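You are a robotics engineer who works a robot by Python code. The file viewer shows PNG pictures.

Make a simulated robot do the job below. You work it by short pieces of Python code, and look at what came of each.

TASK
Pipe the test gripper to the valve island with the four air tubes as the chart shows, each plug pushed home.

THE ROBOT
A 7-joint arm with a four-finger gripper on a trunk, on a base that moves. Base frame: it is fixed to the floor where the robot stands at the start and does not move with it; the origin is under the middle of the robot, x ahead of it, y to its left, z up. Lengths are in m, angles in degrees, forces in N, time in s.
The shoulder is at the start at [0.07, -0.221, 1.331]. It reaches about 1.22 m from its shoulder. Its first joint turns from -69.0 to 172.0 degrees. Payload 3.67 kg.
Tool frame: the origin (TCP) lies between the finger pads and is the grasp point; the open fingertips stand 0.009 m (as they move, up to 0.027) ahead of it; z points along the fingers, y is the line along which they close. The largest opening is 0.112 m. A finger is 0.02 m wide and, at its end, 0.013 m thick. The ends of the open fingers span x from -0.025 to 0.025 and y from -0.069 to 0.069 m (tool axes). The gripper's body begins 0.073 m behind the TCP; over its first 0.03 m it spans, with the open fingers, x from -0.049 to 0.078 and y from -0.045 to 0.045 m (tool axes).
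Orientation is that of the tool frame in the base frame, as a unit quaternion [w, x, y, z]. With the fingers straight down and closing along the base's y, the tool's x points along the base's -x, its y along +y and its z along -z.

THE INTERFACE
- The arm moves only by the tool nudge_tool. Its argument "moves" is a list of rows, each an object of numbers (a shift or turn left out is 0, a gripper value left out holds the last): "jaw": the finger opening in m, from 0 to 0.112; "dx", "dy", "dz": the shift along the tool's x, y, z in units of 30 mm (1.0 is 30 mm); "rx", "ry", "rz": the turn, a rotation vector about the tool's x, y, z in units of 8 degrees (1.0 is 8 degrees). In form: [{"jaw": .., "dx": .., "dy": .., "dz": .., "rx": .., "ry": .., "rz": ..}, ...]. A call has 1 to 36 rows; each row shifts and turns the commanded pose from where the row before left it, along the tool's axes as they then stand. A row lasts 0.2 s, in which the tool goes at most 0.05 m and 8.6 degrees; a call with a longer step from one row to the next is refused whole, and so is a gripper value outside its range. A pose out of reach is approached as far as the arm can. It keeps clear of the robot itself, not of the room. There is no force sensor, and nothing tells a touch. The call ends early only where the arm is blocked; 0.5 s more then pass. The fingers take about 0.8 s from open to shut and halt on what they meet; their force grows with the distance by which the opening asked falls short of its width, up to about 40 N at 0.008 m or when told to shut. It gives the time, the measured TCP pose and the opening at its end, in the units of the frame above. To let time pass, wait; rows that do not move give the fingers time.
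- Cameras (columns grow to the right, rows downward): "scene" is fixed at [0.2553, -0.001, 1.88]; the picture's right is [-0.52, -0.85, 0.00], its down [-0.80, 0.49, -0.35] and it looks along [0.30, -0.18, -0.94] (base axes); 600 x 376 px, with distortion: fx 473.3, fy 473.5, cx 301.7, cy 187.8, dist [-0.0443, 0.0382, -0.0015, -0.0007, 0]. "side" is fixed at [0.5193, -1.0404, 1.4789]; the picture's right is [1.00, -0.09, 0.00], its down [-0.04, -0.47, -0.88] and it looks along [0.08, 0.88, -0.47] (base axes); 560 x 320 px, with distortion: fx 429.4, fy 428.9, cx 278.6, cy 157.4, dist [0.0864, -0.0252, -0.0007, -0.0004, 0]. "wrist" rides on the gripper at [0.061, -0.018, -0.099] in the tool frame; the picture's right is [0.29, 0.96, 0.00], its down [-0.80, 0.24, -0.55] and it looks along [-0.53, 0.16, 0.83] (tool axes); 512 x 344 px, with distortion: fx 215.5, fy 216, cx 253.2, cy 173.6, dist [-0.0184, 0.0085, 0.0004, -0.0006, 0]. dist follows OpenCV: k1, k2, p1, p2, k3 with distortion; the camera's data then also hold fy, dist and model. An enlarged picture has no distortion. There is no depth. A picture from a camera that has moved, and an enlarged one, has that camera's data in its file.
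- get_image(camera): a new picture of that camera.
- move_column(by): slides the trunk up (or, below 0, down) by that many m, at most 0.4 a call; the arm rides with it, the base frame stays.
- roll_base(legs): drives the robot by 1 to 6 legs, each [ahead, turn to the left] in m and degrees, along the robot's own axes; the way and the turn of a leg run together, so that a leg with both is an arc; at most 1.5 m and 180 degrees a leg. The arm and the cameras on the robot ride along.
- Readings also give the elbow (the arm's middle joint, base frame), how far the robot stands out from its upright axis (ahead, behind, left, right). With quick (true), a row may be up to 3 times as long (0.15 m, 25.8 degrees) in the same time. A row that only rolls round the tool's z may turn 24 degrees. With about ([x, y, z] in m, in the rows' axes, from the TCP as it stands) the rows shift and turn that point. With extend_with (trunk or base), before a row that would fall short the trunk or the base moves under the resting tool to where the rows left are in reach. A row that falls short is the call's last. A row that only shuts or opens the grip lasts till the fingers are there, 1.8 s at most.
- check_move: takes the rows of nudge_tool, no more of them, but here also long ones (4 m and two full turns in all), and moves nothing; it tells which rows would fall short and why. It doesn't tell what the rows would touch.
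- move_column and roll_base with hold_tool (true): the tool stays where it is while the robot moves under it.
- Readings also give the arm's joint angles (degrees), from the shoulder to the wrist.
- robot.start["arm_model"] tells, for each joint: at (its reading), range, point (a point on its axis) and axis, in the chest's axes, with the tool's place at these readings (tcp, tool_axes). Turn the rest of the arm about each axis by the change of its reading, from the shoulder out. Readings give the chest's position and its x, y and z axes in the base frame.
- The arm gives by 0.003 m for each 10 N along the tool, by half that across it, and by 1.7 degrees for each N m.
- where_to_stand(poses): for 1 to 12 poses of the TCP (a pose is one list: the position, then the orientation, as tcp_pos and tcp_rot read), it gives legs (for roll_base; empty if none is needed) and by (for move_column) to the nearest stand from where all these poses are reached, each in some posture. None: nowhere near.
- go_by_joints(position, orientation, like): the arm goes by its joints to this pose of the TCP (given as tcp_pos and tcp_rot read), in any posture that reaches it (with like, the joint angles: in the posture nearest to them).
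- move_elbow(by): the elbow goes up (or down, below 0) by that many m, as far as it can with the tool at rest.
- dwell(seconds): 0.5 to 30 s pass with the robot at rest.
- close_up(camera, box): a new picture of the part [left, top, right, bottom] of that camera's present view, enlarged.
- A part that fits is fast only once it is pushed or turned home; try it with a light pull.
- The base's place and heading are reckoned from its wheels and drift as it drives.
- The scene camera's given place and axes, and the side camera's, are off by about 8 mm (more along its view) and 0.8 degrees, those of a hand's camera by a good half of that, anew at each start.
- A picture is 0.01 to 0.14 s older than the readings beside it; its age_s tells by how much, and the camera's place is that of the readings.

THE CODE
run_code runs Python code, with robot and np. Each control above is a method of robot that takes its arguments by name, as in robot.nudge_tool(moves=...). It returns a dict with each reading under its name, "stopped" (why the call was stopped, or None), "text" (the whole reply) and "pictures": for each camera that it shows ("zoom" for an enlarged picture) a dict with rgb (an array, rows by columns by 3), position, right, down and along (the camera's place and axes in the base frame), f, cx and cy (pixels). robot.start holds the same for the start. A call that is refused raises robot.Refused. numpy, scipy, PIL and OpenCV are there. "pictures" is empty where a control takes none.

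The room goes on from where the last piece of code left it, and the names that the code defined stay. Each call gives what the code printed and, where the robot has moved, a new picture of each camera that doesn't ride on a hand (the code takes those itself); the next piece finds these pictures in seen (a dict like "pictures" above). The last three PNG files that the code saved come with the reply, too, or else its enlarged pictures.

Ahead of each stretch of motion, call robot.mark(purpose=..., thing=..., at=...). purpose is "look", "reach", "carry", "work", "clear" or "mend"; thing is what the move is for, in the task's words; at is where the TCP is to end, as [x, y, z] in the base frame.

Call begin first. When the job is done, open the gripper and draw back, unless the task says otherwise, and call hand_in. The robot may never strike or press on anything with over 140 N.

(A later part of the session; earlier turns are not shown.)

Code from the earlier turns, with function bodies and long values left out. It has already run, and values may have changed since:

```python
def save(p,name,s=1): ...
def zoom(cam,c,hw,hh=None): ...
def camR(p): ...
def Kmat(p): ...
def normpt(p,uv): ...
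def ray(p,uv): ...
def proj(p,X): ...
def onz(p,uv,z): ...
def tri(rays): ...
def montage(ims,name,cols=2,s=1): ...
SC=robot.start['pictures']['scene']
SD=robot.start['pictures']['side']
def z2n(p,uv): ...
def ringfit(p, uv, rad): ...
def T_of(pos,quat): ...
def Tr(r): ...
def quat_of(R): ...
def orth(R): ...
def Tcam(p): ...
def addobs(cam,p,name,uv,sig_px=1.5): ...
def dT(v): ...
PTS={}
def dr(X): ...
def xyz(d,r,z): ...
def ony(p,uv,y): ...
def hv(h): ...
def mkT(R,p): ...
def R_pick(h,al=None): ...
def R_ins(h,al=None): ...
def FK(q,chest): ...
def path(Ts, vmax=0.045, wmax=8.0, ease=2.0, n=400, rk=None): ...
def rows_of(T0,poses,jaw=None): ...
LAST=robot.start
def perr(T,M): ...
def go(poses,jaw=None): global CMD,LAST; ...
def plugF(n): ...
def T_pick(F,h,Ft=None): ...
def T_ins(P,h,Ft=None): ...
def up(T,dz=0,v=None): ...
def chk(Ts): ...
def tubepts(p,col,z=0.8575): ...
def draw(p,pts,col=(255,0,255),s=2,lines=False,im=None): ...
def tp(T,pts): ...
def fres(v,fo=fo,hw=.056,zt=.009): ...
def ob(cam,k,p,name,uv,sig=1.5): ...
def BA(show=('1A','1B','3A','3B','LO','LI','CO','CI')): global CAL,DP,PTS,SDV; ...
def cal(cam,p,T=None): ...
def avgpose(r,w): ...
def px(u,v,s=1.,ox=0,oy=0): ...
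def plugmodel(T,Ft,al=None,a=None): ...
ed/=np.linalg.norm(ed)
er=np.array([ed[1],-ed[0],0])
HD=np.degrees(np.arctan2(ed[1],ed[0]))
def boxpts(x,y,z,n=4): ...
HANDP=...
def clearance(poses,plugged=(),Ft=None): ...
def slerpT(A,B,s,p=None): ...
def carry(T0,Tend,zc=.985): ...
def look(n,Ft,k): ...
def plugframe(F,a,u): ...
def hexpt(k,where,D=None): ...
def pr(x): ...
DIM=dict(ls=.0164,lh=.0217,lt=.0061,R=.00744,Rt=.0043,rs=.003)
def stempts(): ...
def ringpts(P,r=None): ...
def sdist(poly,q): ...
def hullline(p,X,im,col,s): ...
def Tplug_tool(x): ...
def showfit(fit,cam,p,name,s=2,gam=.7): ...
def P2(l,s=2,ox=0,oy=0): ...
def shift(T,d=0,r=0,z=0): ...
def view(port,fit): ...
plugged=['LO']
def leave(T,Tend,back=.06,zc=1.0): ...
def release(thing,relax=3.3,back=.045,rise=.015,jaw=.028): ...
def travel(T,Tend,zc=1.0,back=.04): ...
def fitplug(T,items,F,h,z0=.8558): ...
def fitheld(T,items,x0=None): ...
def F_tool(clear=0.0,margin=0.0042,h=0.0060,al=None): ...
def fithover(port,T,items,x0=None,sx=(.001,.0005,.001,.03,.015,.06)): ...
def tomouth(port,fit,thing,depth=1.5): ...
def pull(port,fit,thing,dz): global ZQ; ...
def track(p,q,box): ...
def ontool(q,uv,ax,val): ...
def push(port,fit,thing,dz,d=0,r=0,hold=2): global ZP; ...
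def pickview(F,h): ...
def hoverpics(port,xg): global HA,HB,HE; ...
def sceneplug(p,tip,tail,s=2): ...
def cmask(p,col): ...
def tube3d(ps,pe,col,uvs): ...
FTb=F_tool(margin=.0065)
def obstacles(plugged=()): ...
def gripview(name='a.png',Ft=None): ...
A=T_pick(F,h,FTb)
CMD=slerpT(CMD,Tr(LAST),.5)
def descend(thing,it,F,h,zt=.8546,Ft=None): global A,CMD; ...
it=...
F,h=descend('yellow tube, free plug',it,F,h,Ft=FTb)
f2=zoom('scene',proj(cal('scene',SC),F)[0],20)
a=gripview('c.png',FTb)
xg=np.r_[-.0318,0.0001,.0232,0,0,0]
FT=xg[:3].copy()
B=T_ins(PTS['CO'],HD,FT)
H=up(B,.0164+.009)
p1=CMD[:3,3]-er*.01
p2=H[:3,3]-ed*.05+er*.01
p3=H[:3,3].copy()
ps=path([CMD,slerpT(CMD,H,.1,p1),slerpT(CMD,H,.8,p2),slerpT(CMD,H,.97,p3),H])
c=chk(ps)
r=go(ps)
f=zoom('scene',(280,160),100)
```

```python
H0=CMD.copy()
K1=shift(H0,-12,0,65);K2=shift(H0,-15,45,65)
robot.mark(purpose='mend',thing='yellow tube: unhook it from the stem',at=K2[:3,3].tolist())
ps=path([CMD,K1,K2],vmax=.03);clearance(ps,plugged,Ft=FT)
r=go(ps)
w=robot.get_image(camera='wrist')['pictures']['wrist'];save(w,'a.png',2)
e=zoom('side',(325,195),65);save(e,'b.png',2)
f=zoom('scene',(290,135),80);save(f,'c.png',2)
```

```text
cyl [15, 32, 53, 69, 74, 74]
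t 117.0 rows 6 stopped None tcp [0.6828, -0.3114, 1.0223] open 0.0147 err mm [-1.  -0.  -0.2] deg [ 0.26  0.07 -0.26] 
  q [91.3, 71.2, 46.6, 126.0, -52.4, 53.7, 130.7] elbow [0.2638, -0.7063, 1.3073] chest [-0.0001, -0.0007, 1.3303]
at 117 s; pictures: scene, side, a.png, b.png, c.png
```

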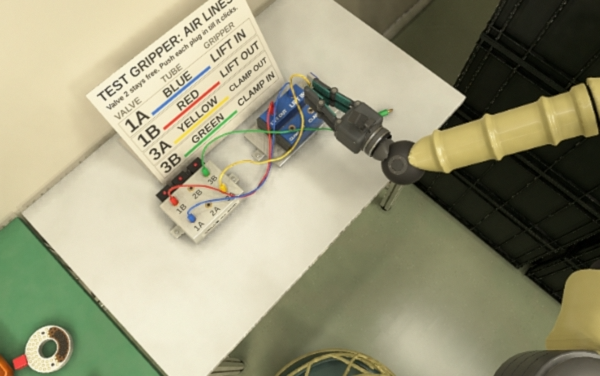

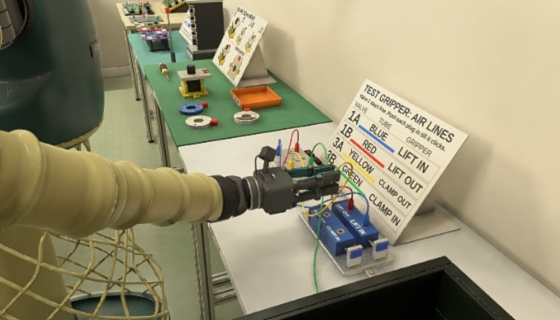

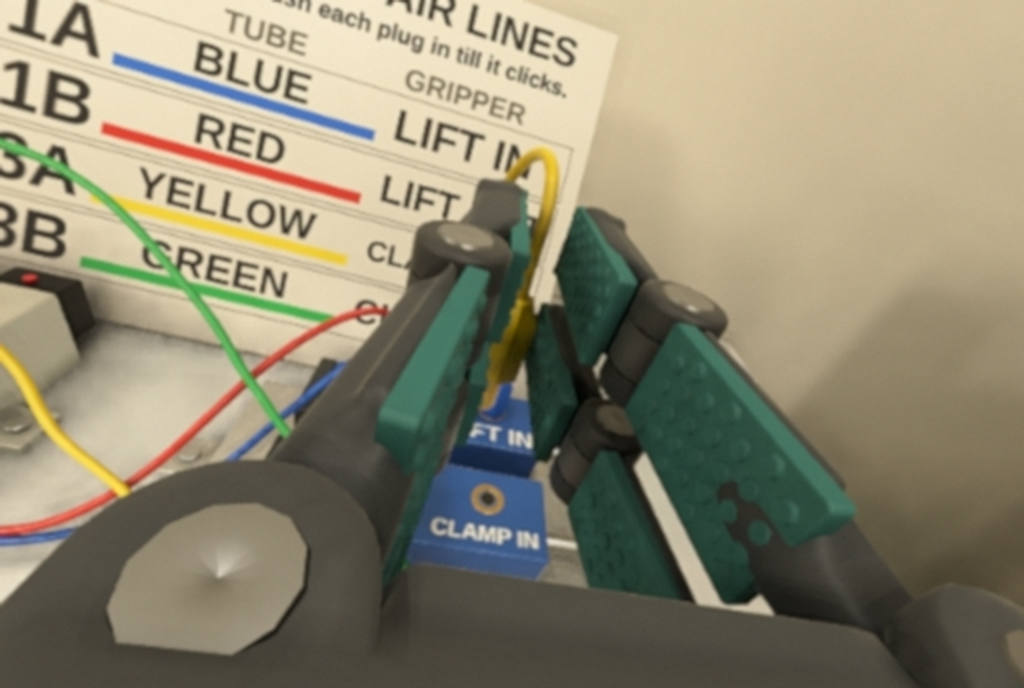

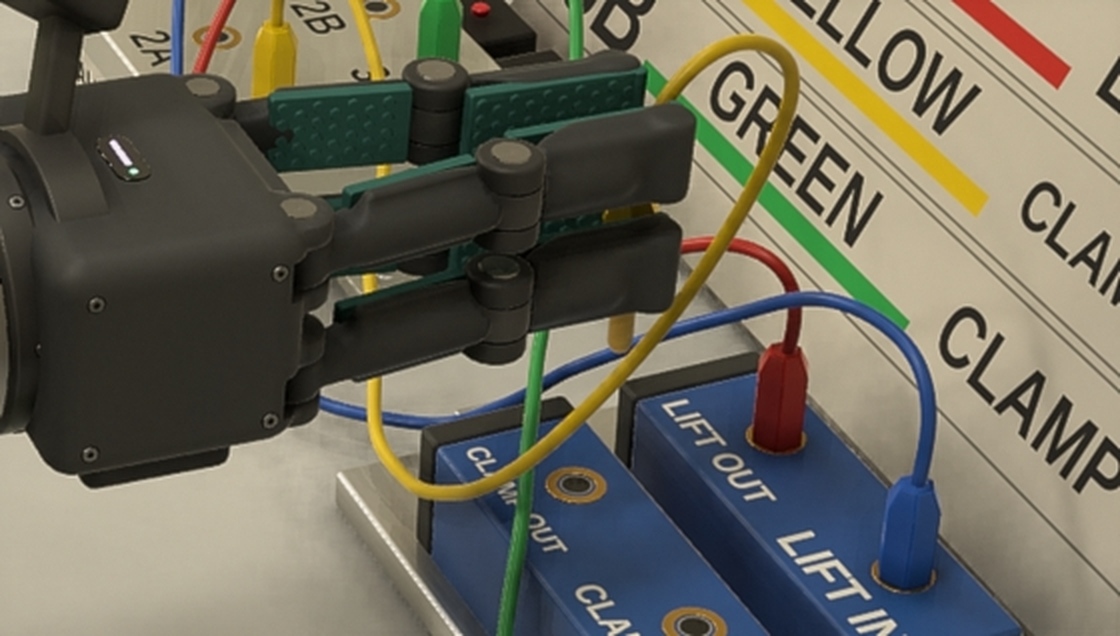

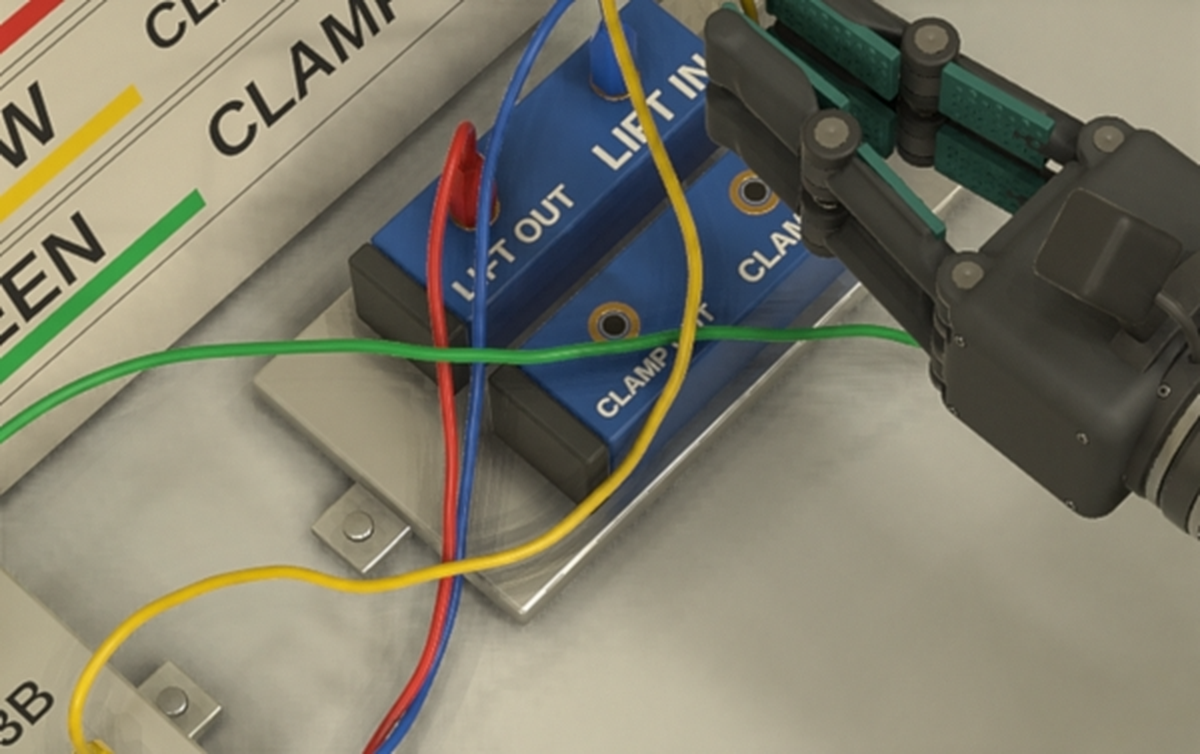

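```python
YT=tube3d(f,e,'y',[(612,15),(630,70),(650,130),(678,195),(694,260),(688,335),(665,405),(630,465),(580,515),(530,550),(450,570),(370,586),(280,573)])
print('stem tip',dr(tp(Tr(LAST)@Tplug_tool(xg),[DIM['ls'],0,0])[0]),'CO',dr(PTS['CO']))
GT=tube3d(f,e,'g',[(420,352),(500,356),(560,353),(620,346),(680,337),(740,334),(800,334)])
f3=zoom('scene',(303,95),45);save(f3,'a.png',2)
```

```text
(612, 15) [[0.635, 0.475, 1.006], [0.623, 0.462, 1.034]]
(630, 70) [[0.627, 0.473, 0.989]]
(650, 130) [[0.617, 0.471, 0.97], [0.608, 0.461, 0.993]]
(678, 195) [[0.604, 0.469, 0.951]]
(694, 260) [[0.592, 0.463, 0.934], [0.553, 0.42, 1.039], [0.552, 0.419, 1.042]]
(688, 335) [[0.583, 0.451, 0.915]]
(665, 405) [[0.577, 0.435, 0.899], [0.558, 0.414, 0.955], [0.538, 0.393, 1.014]]
(630, 465) [[0.575, 0.416, 0.888], [0.566, 0.407, 0.916], [0.564, 0.406, 0.92]]
(580, 515) [[0.575, 0.394, 0.888]]
(530, 550) [[0.582, 0.379, 0.876]]
(450, 570) [[0.562, 0.331, 0.968]]
(370, 586) [[0.576, 0.313, 0.967]]
(280, 573) []
stem tip [0.5915 0.4885 0.9731] CO [0.6074 0.4439 0.8993]
(420, 352) [[0.628, 0.384, 0.938], [0.628, 0.383, 0.94], [0.616, 0.374, 0.968], [0.615, 0.373, 0.971], [0.613, 0.371, 0.976], [0.603, 0.364, 0.998]]
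(500, 356) [[0.617, 0.405, 0.921], [0.597, 0.387, 0.973]]
(560, 353) [[0.606, 0.42, 0.917], [0.592, 0.406, 0.954], [0.577, 0.392, 0.993]]
(620, 346) [[0.597, 0.435, 0.912], [0.581, 0.419, 0.955], [0.568, 0.406, 0.99], [0.565, 0.403, 0.998], [0.563, 0.401, 1.003]]
(680, 337) [[0.588, 0.452, 0.906], [0.555, 0.417, 0.996], [0.554, 0.416, 1.0], [0.552, 0.414, 1.005], [0.551, 0.412, 1.009]]
(740, 334) [[0.577, 0.469, 0.898], [0.545, 0.43, 0.993], [0.542, 0.426, 1.003], [0.54, 0.425, 1.007], [0.539, 0.423, 1.012], [0.537, 0.421, 1.016]]
(800, 334) [[0.566, 0.484, 0.891], [0.538, 0.449, 0.976], [0.526, 0.433, 1.014], [0.524, 0.431, 1.02]]
at 117 s; pictures: a.png
```

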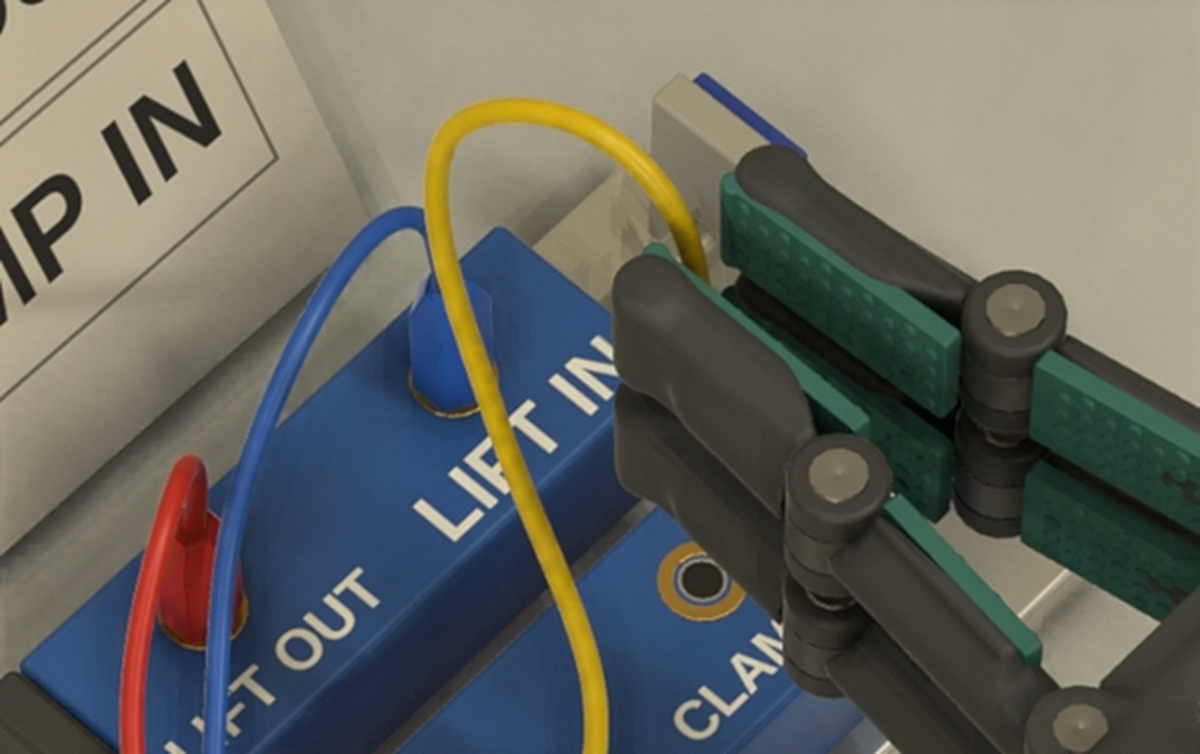

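```python
items=[('wrist',HA,'hole',P2([(385,500),(415,520),(431,550),(425,578),(395,595),(355,592)])),
('wrist',HA,'stem',P2([(516,320),(496,378),(466,440),(441,467),(412,474)])),
('wrist',HA,(0,'f'),P2((482,318))),('wrist',HA,(1,'f'),P2((609,296))),
('side',HE,'centre',P2((555,389))),('side',HE,'stem',P2([(501,200),(499,225),(582,258),(542,297),(565,289)]))]
Th=T_of([0.685,-0.2642,0.9592],quat_of(H0[:3,:3]));fit=fithover('CO',Th,items,xg);xg=fit['x'][:6].copy();FT=xg[:3].copy()
B=T_ins(PTS['CO'],HD+35,FT);H=up(B,.0164+.009)
K1=up(H,.045,er*.05-ed*.012);K2=up(H,.008,er*.04-ed*.006)
ps=path([CMD,slerpT(CMD,H,.8,K1[:3,3]),K2,H],vmax=.025,wmax=7);clearance(ps+[B],plugged,Ft=FT);c=chk(ps+[B]);assert 'every row' in c['text']
robot.mark(purpose='carry',thing='yellow tube plug to CLAMP OUT',at=B[:3,3].tolist())
r=go(ps);hoverpics('CO',xg)
f=zoom('scene',(280,140),60);save(f,'c.png',2)
```

```text
F tool [-31.5612   0.1987  23.0343] pitch,yaw,roll [-0.3171 -0.059   0.4756] port shift [0.9711 0.2424 1.1334] side shift [-1.1448  0.16   -0.8525]
tip-port (d,r,z) mm [-1.97 -0.15  9.81] +- [0.15 0.14 0.17] axis [-0.0055 -0.0011 -1.    ] res [ 0.7  0.1 -0.2 -0.   0.1  0.1  0.5  1.3 -1.7  0.6  0.1  0.3 -0.1  0.2  0.6  0.2 -0.2  0.2  0.3  0.2 -0.5  0.6  0.2  0.2 -0.2 -0.2 -0.1  0.1  0.7
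  0.   0.8 -0.7 -0.3 -0.6  0.   0.   0. ]
  table [123, 120, 114, 107, 98, 79, 66, 61, 59, 34]
  cyl [73, 70, 64, 57, 48, 29, 16, 11, 9, -16]
  base [113, 109, 103, 96, 87, 69, 55, 50, 49, 23]
  rod [95, 92, 84, 75, 65, 49, 39, 40, 42, 37]
  LO [88, 86, 83, 80, 76, 68, 51, 40, 37, 37]
would fall short: row 6 (row 6: joint 7 at its end (1 is at the shoulder); short by 0.017 m and 5.0 degrees; another posture of the arm reaches the last pose; with extend_with the robot looks for a place from which the rows are in reach)
Traceback (most recent call last):
  File "code98", line 8, in <module>
    ps=path([CMD,slerpT(CMD,H,.8,K1[:3,3]),K2,H],vmax=.025,wmax=7);clearance(ps+[B],plugged,Ft=FT);c=chk(ps+[B]);assert 'every row' in c['text']
                                                                                                                        ^^^^^^^^^^^^^^^^^^^^^^^^
AssertionError
at 117 s; pictures: scene, side
```

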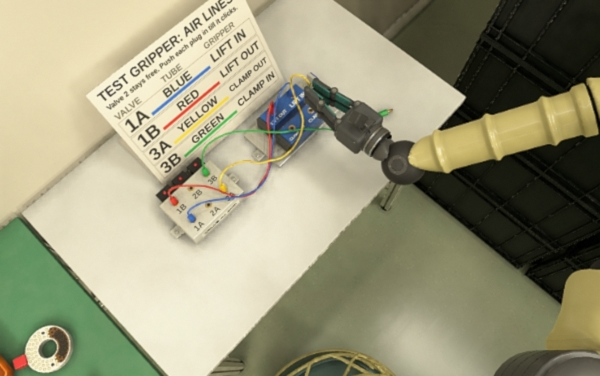

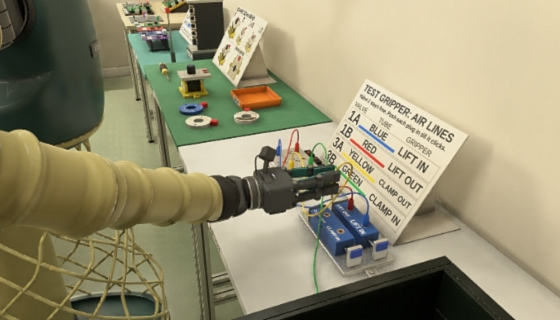

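```python
def plan(yaw):
    B=T_ins(PTS['CO']+[0,0,.0005]+ed*.001,HD+yaw,FT);H=up(B,.0164+.009)
    K1=up(H,.045,er*.05-ed*.012);K2=up(H,.008,er*.04-ed*.006)
    return path([CMD,slerpT(CMD,H,.8,K1[:3,3]),K2,H],vmax=.025,wmax=7),B,H
for yaw in (30,26,22,18):
    ps,B,H=plan(yaw);print(yaw,end=' ');chk(ps+[B,up(B,-.012)])
print(LAST['text'])
```

```text
30 would fall short: row 6 (row 6: joint 7 at its end (1 is at the shoulder); short by 0.008 m and 2.0 degrees; another posture of the arm reaches the last pose; with extend_with the robot looks for a place from which the rows are in reach)
26 every row is in reach
22 every row is in reach
18 every row is in reach
t: 117.0
tcp_pos: [0.6828, -0.3114, 1.0223]
tcp_rot: [-0.097, 0.716, 0.098, 0.685]
opening: 0.0147
joint angles: [91.3, 71.2, 46.6, 126.0, -52.4, 53.7, 130.7]
elbow: [0.2638, -0.7063, 1.3073]
joints allow a turn about the tool's z of: [40.0, -360.0]
trunk travel left (down, up): [-0.779, 0.061]
robot x, y, heading: [-0.0015, -0.0009, 0.0]
stands out: [0.715, 0.28, 0.3, 0.799]
chest position: [-0.0001, -0.0007, 1.3303]
chest axes: [[1.0, -0.0001, -0.0002], [0.0001, 1.0, 0.0007], [0.0002, -0.0007, 1.0]]
at 117 s; pictures: scene, side
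```

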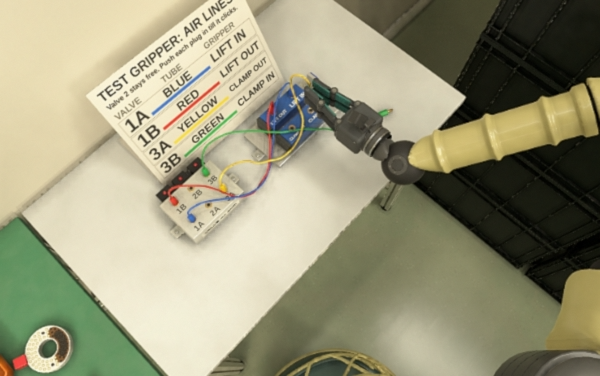

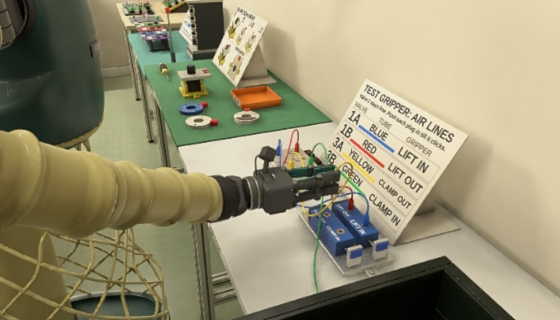

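```python
ps,B,H=plan(22);clearance(ps,plugged,Ft=FT)
robot.mark(purpose='carry',thing='yellow tube plug to CLAMP OUT',at=B[:3,3].tolist())
r=go(ps);hoverpics('CO',xg)
f=zoom('scene',(280,135),60);save(f,'c.png',2)
```

```text
cyl [73, 67, 58, 45, 26, 15, 11, 10]
t 119.1 rows 8 stopped None tcp [0.6906, -0.2724, 0.9575] open 0.0147 err mm [ 0.1 -1.5 -0.3] deg [ 0.31  0.09 -0.13] 
  q [87.2, 66.7, 45.9, 114.4, -85.0, 42.4, 158.2] elbow [0.2984, -0.69, 1.2921] chest [-0.0002, -0.001, 1.3299]
by readings, tip-port [0.6233 1.2093 9.2909]
at 119 s; pictures: scene, side, a.png, b.png, c.png
```

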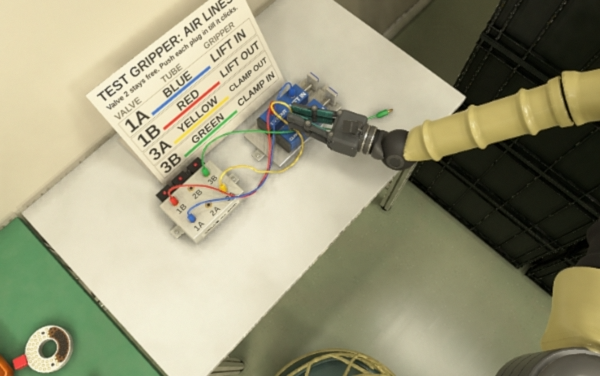

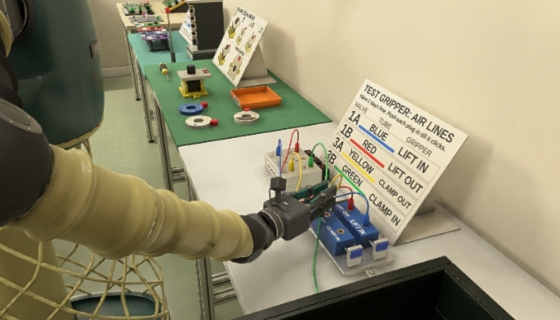

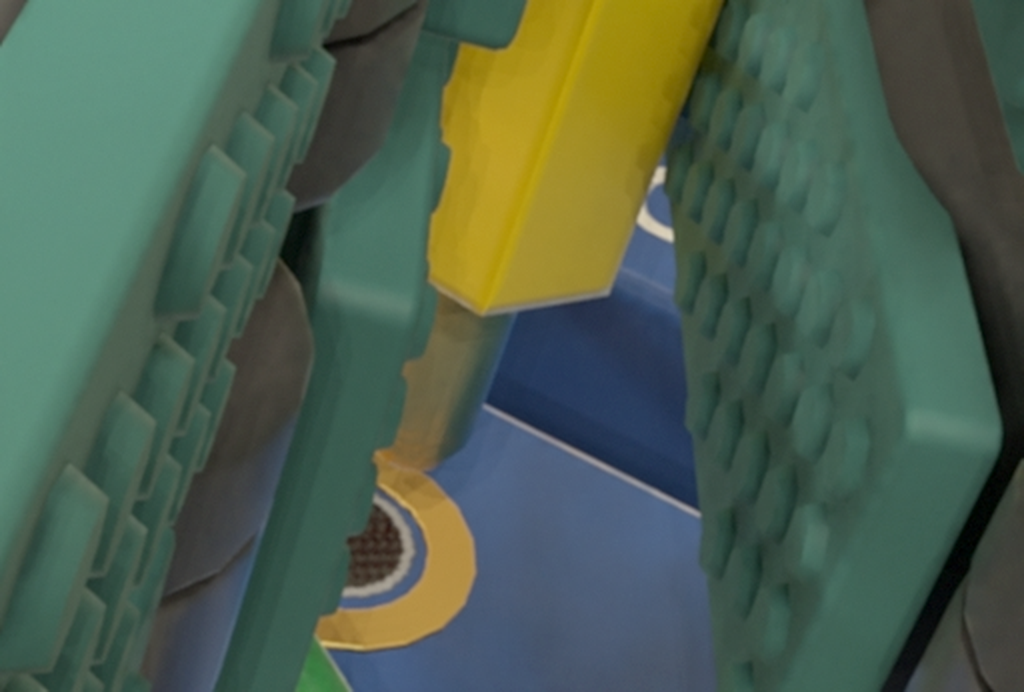

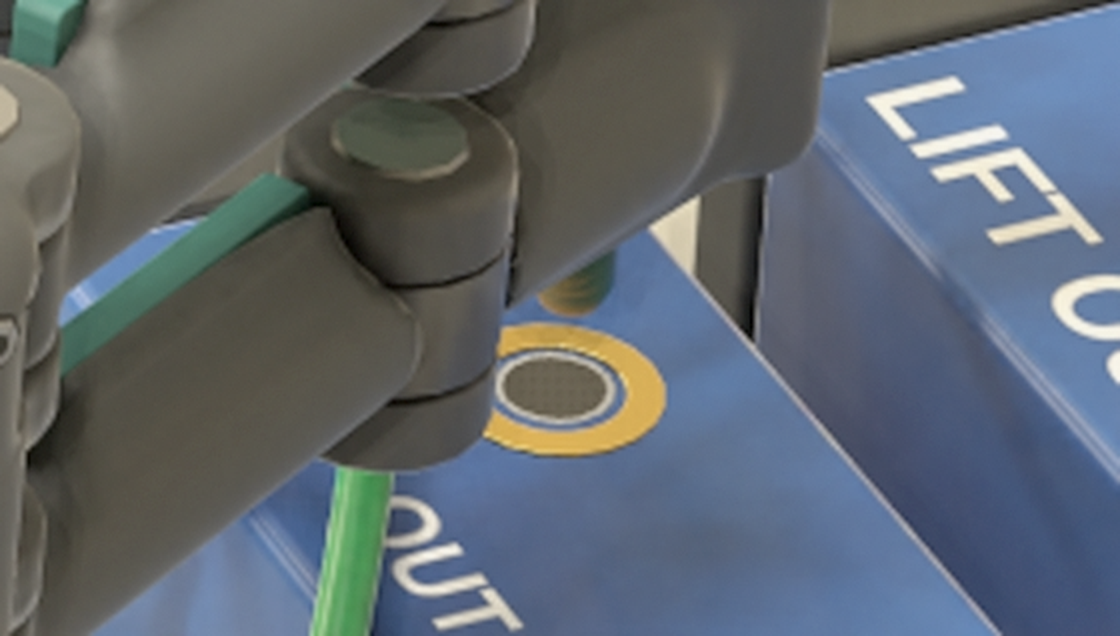

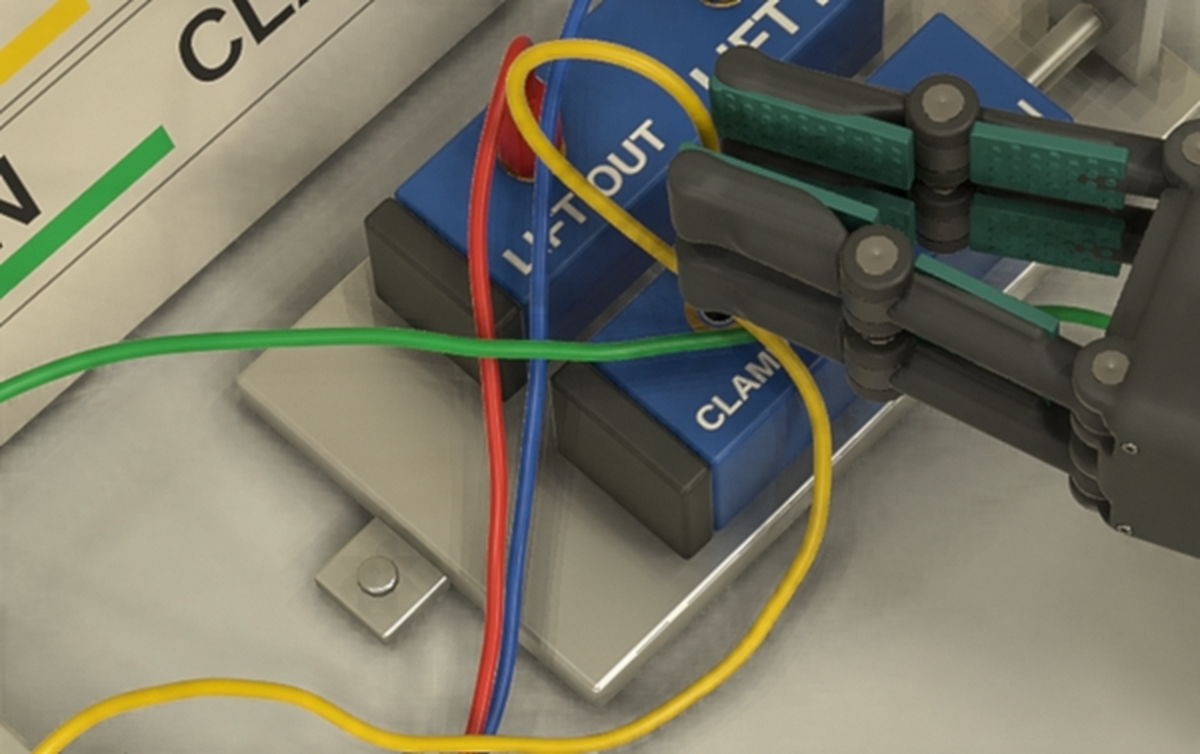

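```python
import inspect
items=[('wrist',HA,'ring',P2([(432,479),(460,508),(475,548),(475,580),(458,614),(420,640),(370,651),(325,648)])),
('wrist',HA,'stem',P2([(516,316),(496,374),(466,440),(441,463),(412,471)])),
('wrist',HA,(0,'f'),P2([(483,315)])),('wrist',HA,(1,'f'),P2([(610,293)])),
('side',HE,'centre',P2([(555,389)])),('side',HE,'stem',P2([(615,260),(612,285),(575,317),(550,309),(598,308),(540,295)]))]
fit=fithover('CO',Tr(LAST),items,xg)
showfit(fit,'wrist',HA,'a.png');showfit(fit,'side',HE,'b.png')
w=robot.get_image(camera='wrist')['pictures']['wrist'];save(w,'c.png',2)
```

```text
F tool [-31.1016   0.092   22.7159] pitch,yaw,roll [-0.2402 -0.0896  0.259 ] port shift [ 0.5862 -0.6417  0.6145] side shift [-0.4378  0.3946 -0.9007]
tip-port (d,r,z) mm [-0.26  1.85  9.15] +- [0.17 0.12 0.19] axis [-0.0045 -0.0056 -1.    ] res [ 0.6  1.  -0.2 -0.4 -0.3 -0.3  0.3  1.2  0.3  1.  -1.1  0.2  0.   0.2 -0.1  0.2  0.4 -0.2  0.1 -0.6 -0.8  0.4 -0.3  0.8 -0.3  0.5 -0.2 -0.3  0.
 -0.  -0.1  0.3  0.5  0.4 -0.2 -0.3 -0.6  0.   0.   0. ]
at 119 s; pictures: a.png, b.png, c.png
```

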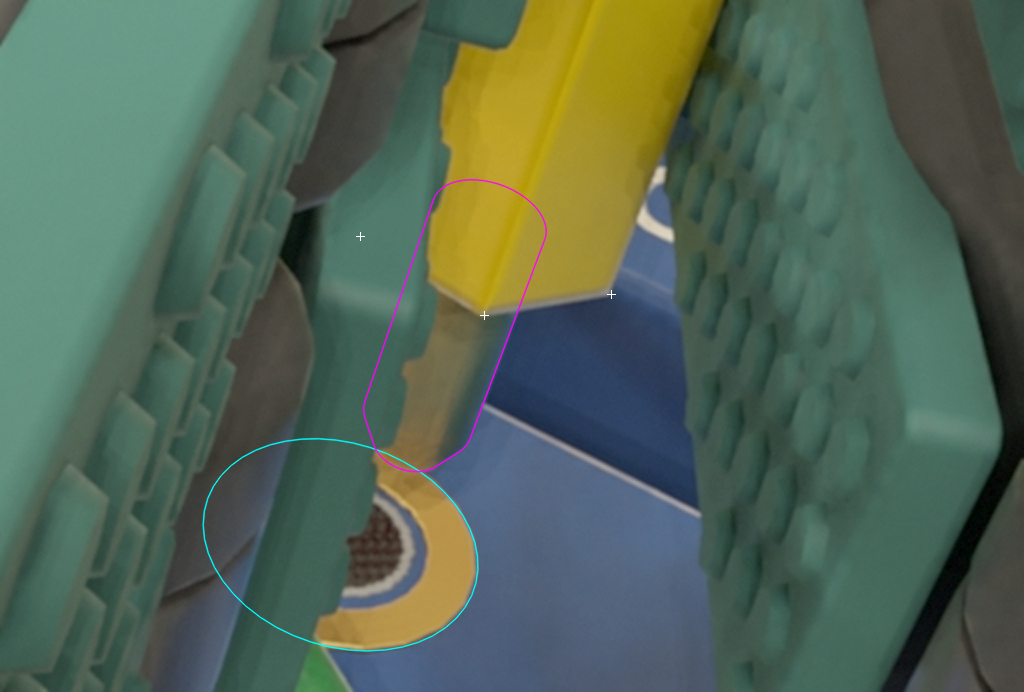

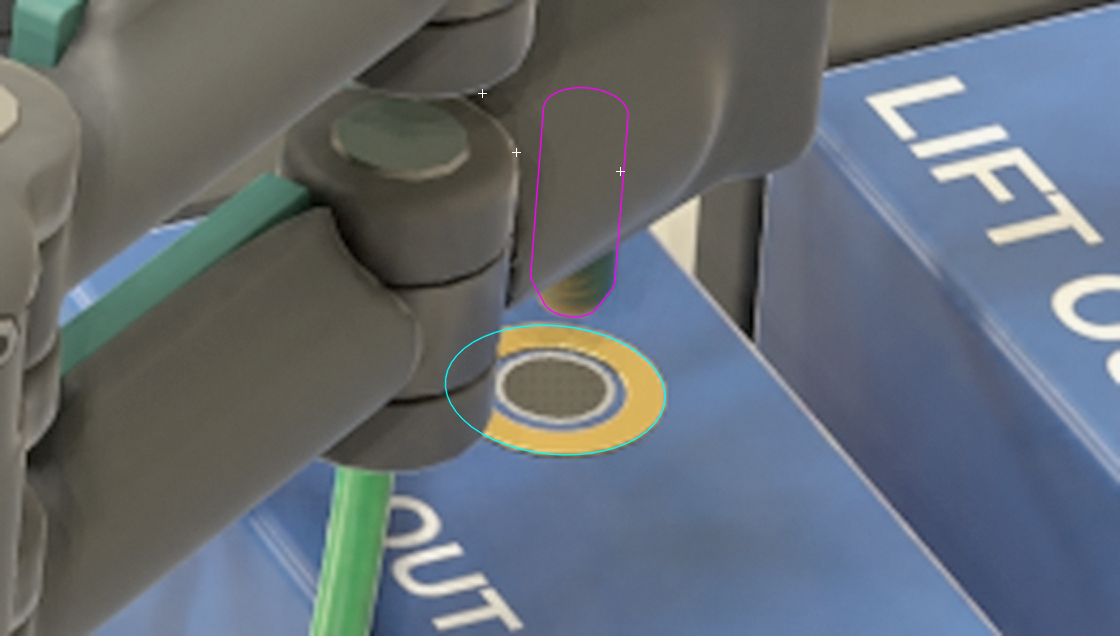

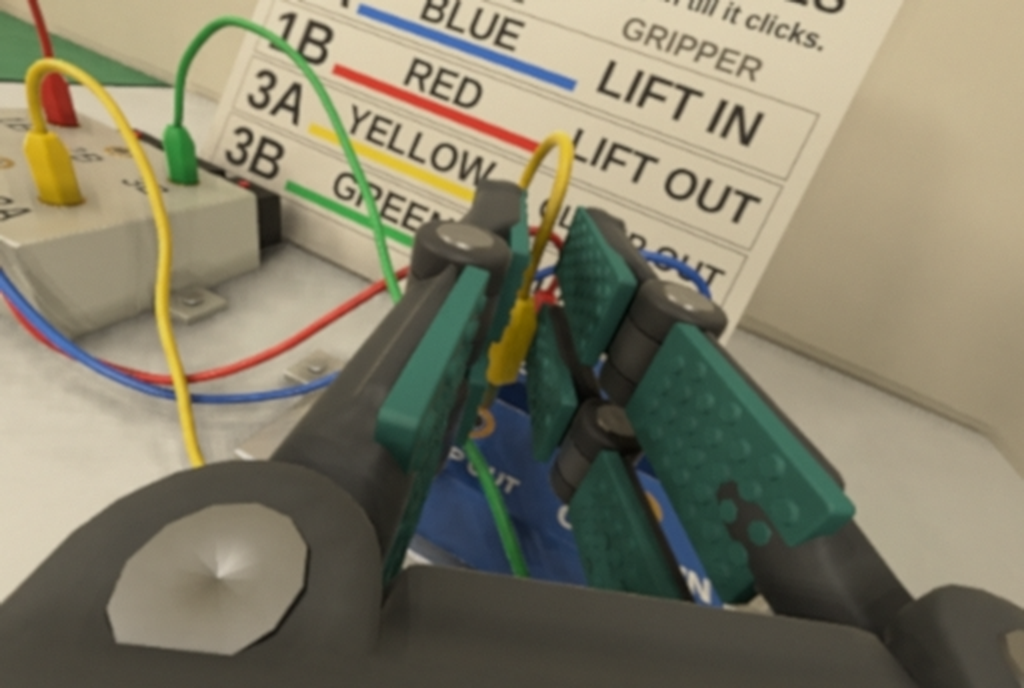

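```python
SC_=zoom('scene',proj(cal('scene',seen['scene']) if 'scene' in seen else cal('scene',robot.get_image(camera='scene')['pictures']['scene']),PTS['CO'])[0],60);save(SC_,'a.png',2)
e=zoom('side',proj(cal('side',SD),PTS['CO']+[0,0,.015])[0],55);save(e,'b.png',2)
a=zoom('wrist',(235,215),70);save(a,'c.png',2)
```

```text
at 119 s; pictures: a.png, b.png, c.png
```

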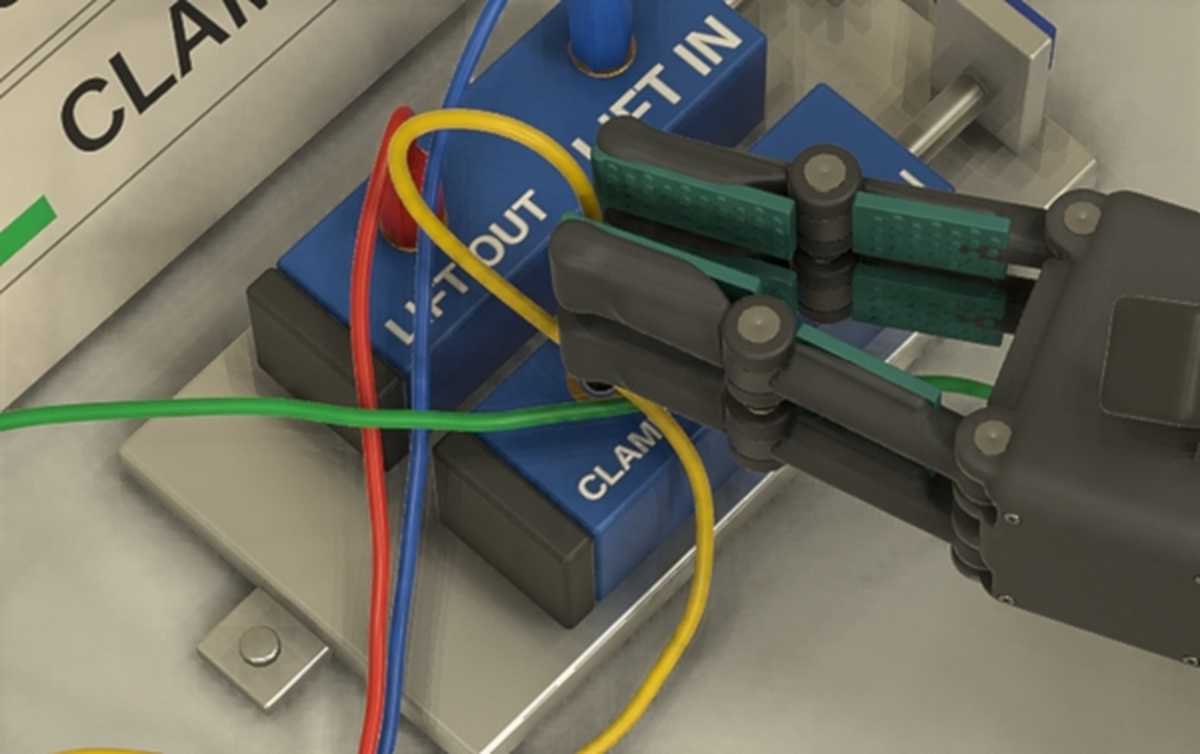

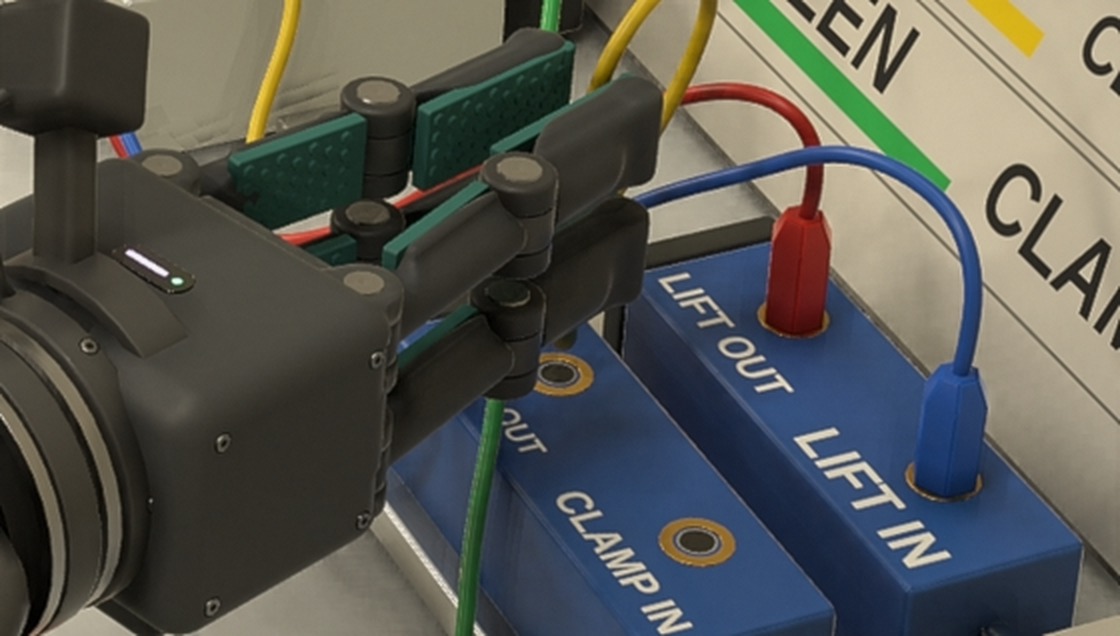

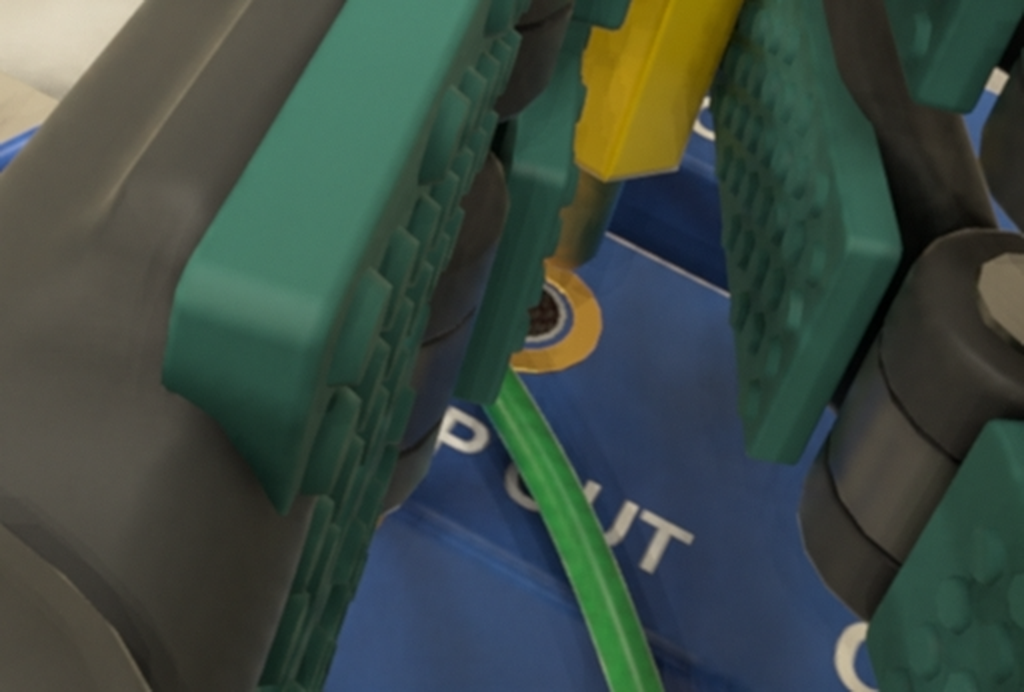

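```python
qa,qe,qs=cal('wrist',a),cal('side',e),cal('scene',SC_)
P0=fit['P']
def near(q,X,poly):
    u=proj(q,X);poly=np.array(poly);best=np.full(len(X),1e9)
    for i in range(len(poly)-1):
        A_,B_=poly[i],poly[i+1];t=np.clip(((u-A_)@(B_-A_))/((B_-A_)@(B_-A_)),0,1);best=np.minimum(best,np.linalg.norm(u-A_-t[:,None]*(B_-A_),axis=1))
    return best
ge=P2([(500,360),(494,402),(480,500),(468,600),(462,660)])
gs=P2([(400,420),(480,422),(560,415),(620,408),(700,398),(930,385),(985,388)])
zs=np.arange(.88,.96,.0005)
for uv in [(505,385),(540,450),(590,550),(625,650)]:
    X=np.array([onz(qa,P2(uv)[0],z) for z in zs]);d1=near(qe,X+fit['x'][9:12],ge);d2=near(qs,X,gs)
    print(uv,'side',np.round(dr(X[d1.argmin()]-P0)*1000,1),round(d1.min(),1),'scene',np.round(dr(X[d2.argmin()]-P0)*1000,1),round(d2.min(),1))
print('port in scene',proj(qs,P0)*2)
for uv in [(400,420),(480,422),(560,415),(620,408),(645,406)]:
    print('green',uv,[np.round(dr(onz(qs,P2(uv)[0],P0[2]+h)-P0)*1000,1).tolist() for h in(.002,.01,.02)])
for uv in [(420,215),(500,295),(555,335),(620,390),(650,408),(690,460),(705,530)]:
    print('yellow',uv,[np.round(dr(onz(qs,P2(uv)[0],P0[2]+h)-P0)*1000,1).tolist() for h in(.01,.02,.03,.04)])
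X=tp(Tr(LAST),HANDP)-P0;Q=np.c_[X@ed,X@er,X[:,2]]*1000
low=Q[Q[:,2]<42];print(np.round(low[np.argsort(-low[:,0])][:40],1))
```

```text
(505, 385) side [-17.2   4.3   8.6] 0.2 scene [-26.4   6.3  19.1] 3.9
(540, 450) side [-20.8   9.7   7.6] 0.2 scene [-22.9  10.   10.1] 4.8
(590, 550) side [-25.3  17.2   5.1] 0.2 scene [-17.2  16.6  -5.4] 5.6
(625, 650) side [-29.5  23.3   1.6] 0.3 scene [-14.2  23.2 -19.9] 3.8
port in scene [[596.1968 376.4112]]
green (400, 420) [[24.4, -39.6, 2.0], [21.2, -42.3, 10.0], [17.2, -45.7, 20.0]]
green (480, 422) [[10.7, -27.4, 2.0], [7.6, -30.2, 10.0], [3.8, -33.7, 20.0]]
green (560, 415) [[-1.4, -13.6, 2.0], [-4.4, -16.5, 10.0], [-8.1, -20.2, 20.0]]
green (620, 408) [[-10.1, -2.9, 2.0], [-13.1, -5.9, 10.0], [-16.7, -9.7, 20.0]]
green (645, 406) [[-14.0, 1.4, 2.0], [-16.9, -1.7, 10.0], [-20.5, -5.5, 20.0]]
yellow (420, 215) [[54.9, -1.2, 10.0], [50.5, -5.0, 20.0], [46.1, -8.8, 30.0], [41.7, -12.6, 40.0]]
yellow (500, 295) [[26.9, -3.6, 10.0], [22.8, -7.4, 20.0], [18.8, -11.2, 30.0], [14.7, -14.9, 40.0]]
yellow (555, 335) [[10.6, -2.5, 10.0], [6.7, -6.3, 20.0], [2.8, -10.0, 30.0], [-1.1, -13.8, 40.0]]
yellow (620, 390) [[-9.9, -2.6, 10.0], [-13.6, -6.4, 20.0], [-17.3, -10.2, 30.0], [-21.0, -13.9, 40.0]]
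yellow (650, 408) [[-18.0, -1.3, 10.0], [-21.7, -5.1, 20.0], [-25.3, -8.9, 30.0], [-28.9, -12.7, 40.0]]
yellow (690, 460) [[-33.7, -4.7, 10.0], [-37.1, -8.4, 20.0], [-40.6, -12.2, 30.0], [-44.0, -16.0, 40.0]]
yellow (705, 530) [[-48.1, -15.2, 10.0], [-51.4, -18.9, 20.0], [-54.7, -22.5, 30.0], [-58.0, -26.2, 40.0]]
[[ 11.8  19.7  31.4]
 [  6.6   6.7  31.4]
 [  3.5  23.   31.7]
 [  1.4  -6.3  31.5]
 [ -1.7  10.   31.8]
 [ -3.8 -19.3  31.6]
 [ -4.9  26.4  32.1]
 [ -7.   -2.9  31.9]
 [-10.1  13.4  32.2]
 [-12.2 -15.9  32. ]
 [-13.2  29.7  32.5]
 [-15.3   0.4  32.3]
 [-18.4  16.7  32.6]
 [-20.5 -12.6  32.3]
 [-20.7  43.5  30.9]
 [-23.6   3.8  32.6]
 [-28.4  24.3  31. ]
 [-28.9  -9.2  32.7]
 [-36.1   5.1  31.1]
 [-38.6  50.7  31.7]
 [-43.8 -14.   31.3]
 [-46.3  31.5  31.8]
 [-54.   12.3  31.9]
 [-56.5  57.9  32.5]
 [-61.7  -6.8  32.1]
 [-64.2  38.7  32.6]
 [-64.4  77.2  29. ]
 [-71.9  19.5  32.8]
 [-74.5  65.1  33.3]
 [-75.8  48.7  29.2]
 [-79.6   0.4  32.9]
 [-81.5  56.   30.5]
 [-81.7  56.1  23.9]
 [-82.   56.2  17.2]
 [-82.2  45.9  33.4]
 [-82.3  56.3  10.5]
 [-86.4  43.7  30.6]
 [-86.7  43.7  23.9]
 [-87.   43.8  17.3]
 [-87.3  43.9  10.6]]
at 119 s; pictures: none, as the robot has not moved
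```

```python
a,e=tomouth('CO',fit,'yellow plug into CLAMP OUT')
SC_=zoom('scene',proj(cal('scene',robot.get_image(camera='scene')['pictures']['scene']),PTS['CO'])[0],50);save(SC_,'c.png',2)
```

```text
t 120.0 rows 3 stopped None tcp [0.6907, -0.2705, 0.9471] open 0.0147 err mm [ 0.5 -1.4 -0. ] deg [ 0.31  0.09 -0.13] 
  q [86.2, 65.6, 45.7, 113.5, -84.9, 43.6, 158.1] elbow [0.3071, -0.6818, 1.2895] chest [-0.0001, -0.0008, 1.3299]
moved [  0.623   -1.7978 -10.4   ]
at 120 s; pictures: scene, side, a.png, b.png, c.png
```

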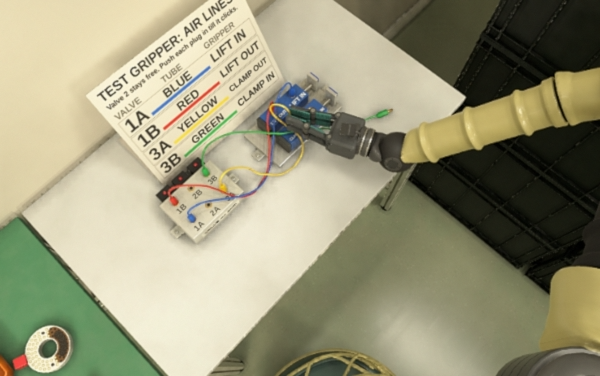

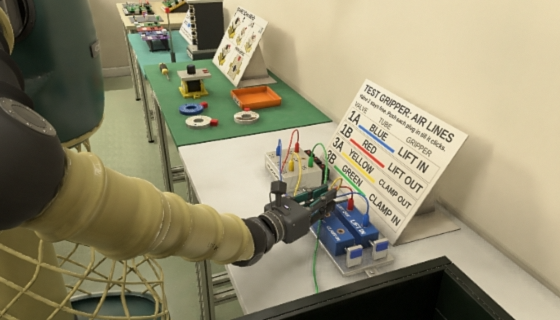

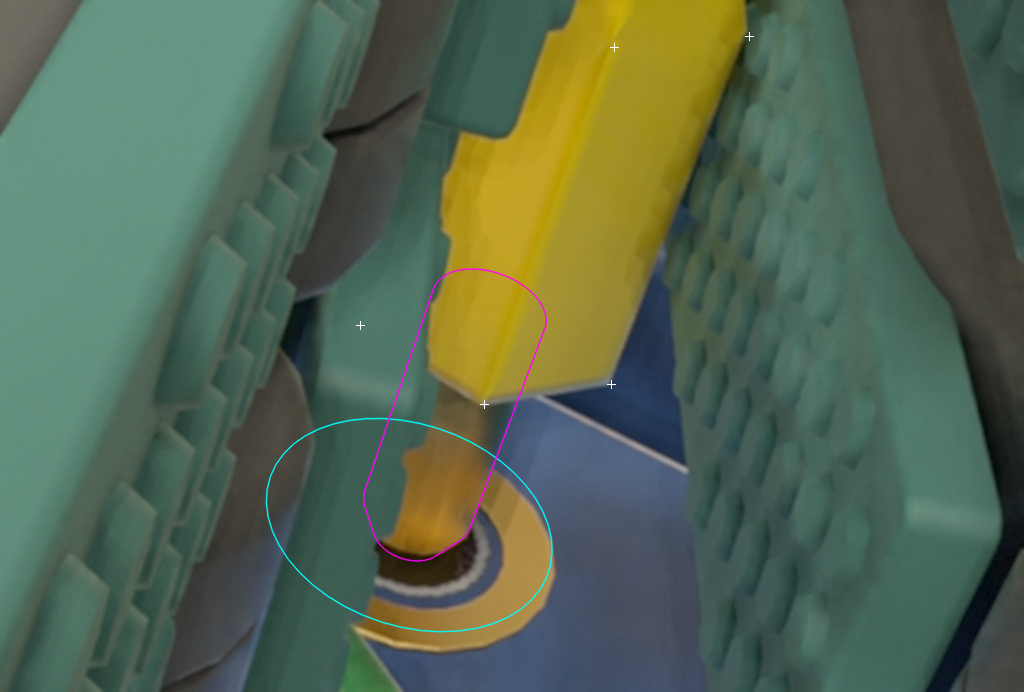

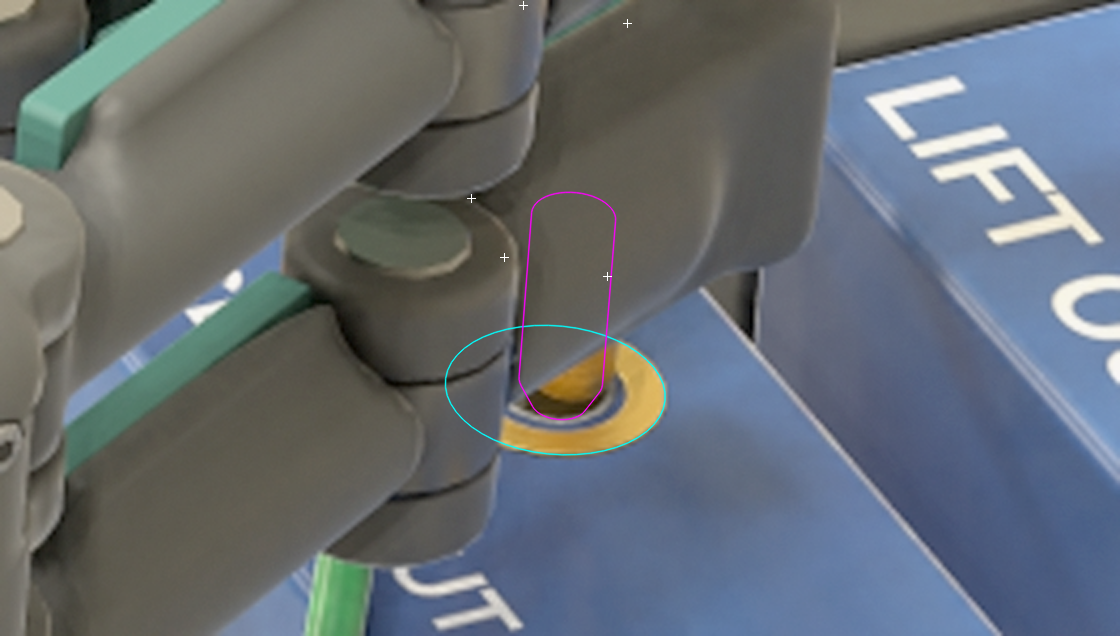

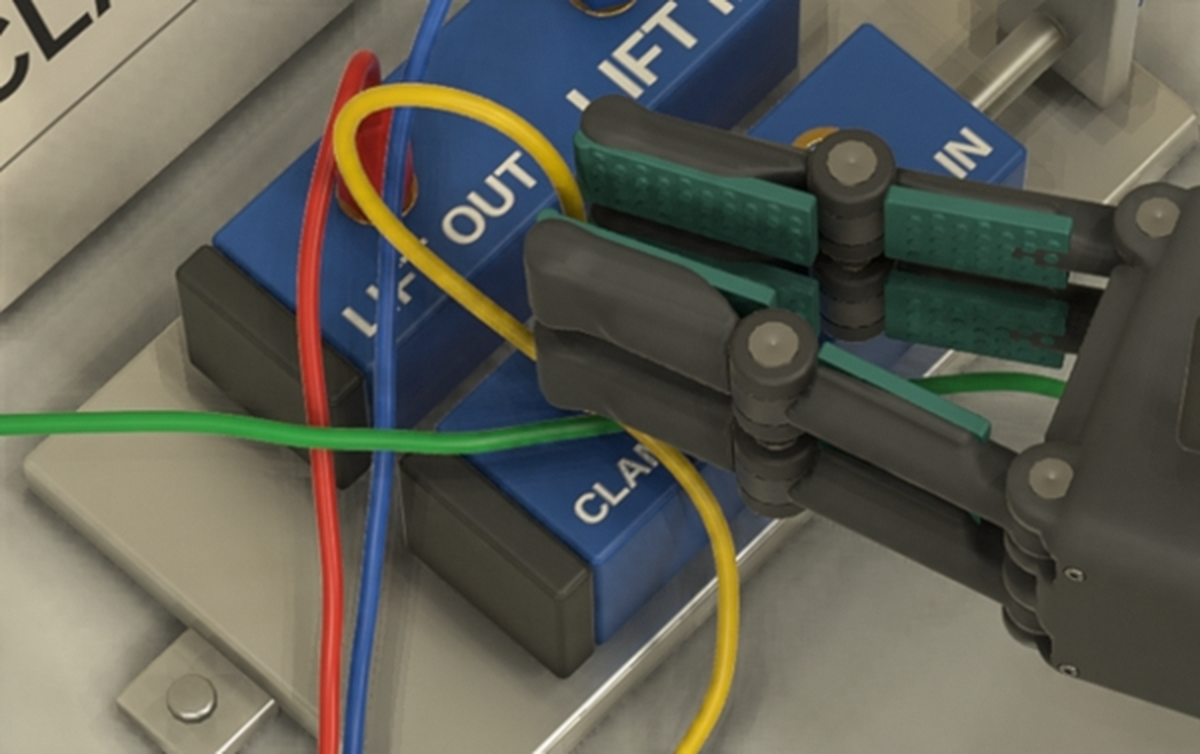

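```python
a=zoom('wrist',(245,198),25);e=zoom('side',proj(cal('side',SD),PTS['CO']+[0,0,.002])[0],10)
f=dict(fit);f['T']=Tr(LAST);f['Tp']=f['T']@Tplug_tool(fit['x'][:6]);showfit(f,'wrist',a,'a.png');showfit(f,'side',e,'b.png')
print(dr(tp(f['Tp'],[DIM['ls'],0,0])[0]-fit['P'])*1000)
```

```text
[ 0.361   0.0518 -1.2507]
at 120 s; pictures: a.png, b.png
```

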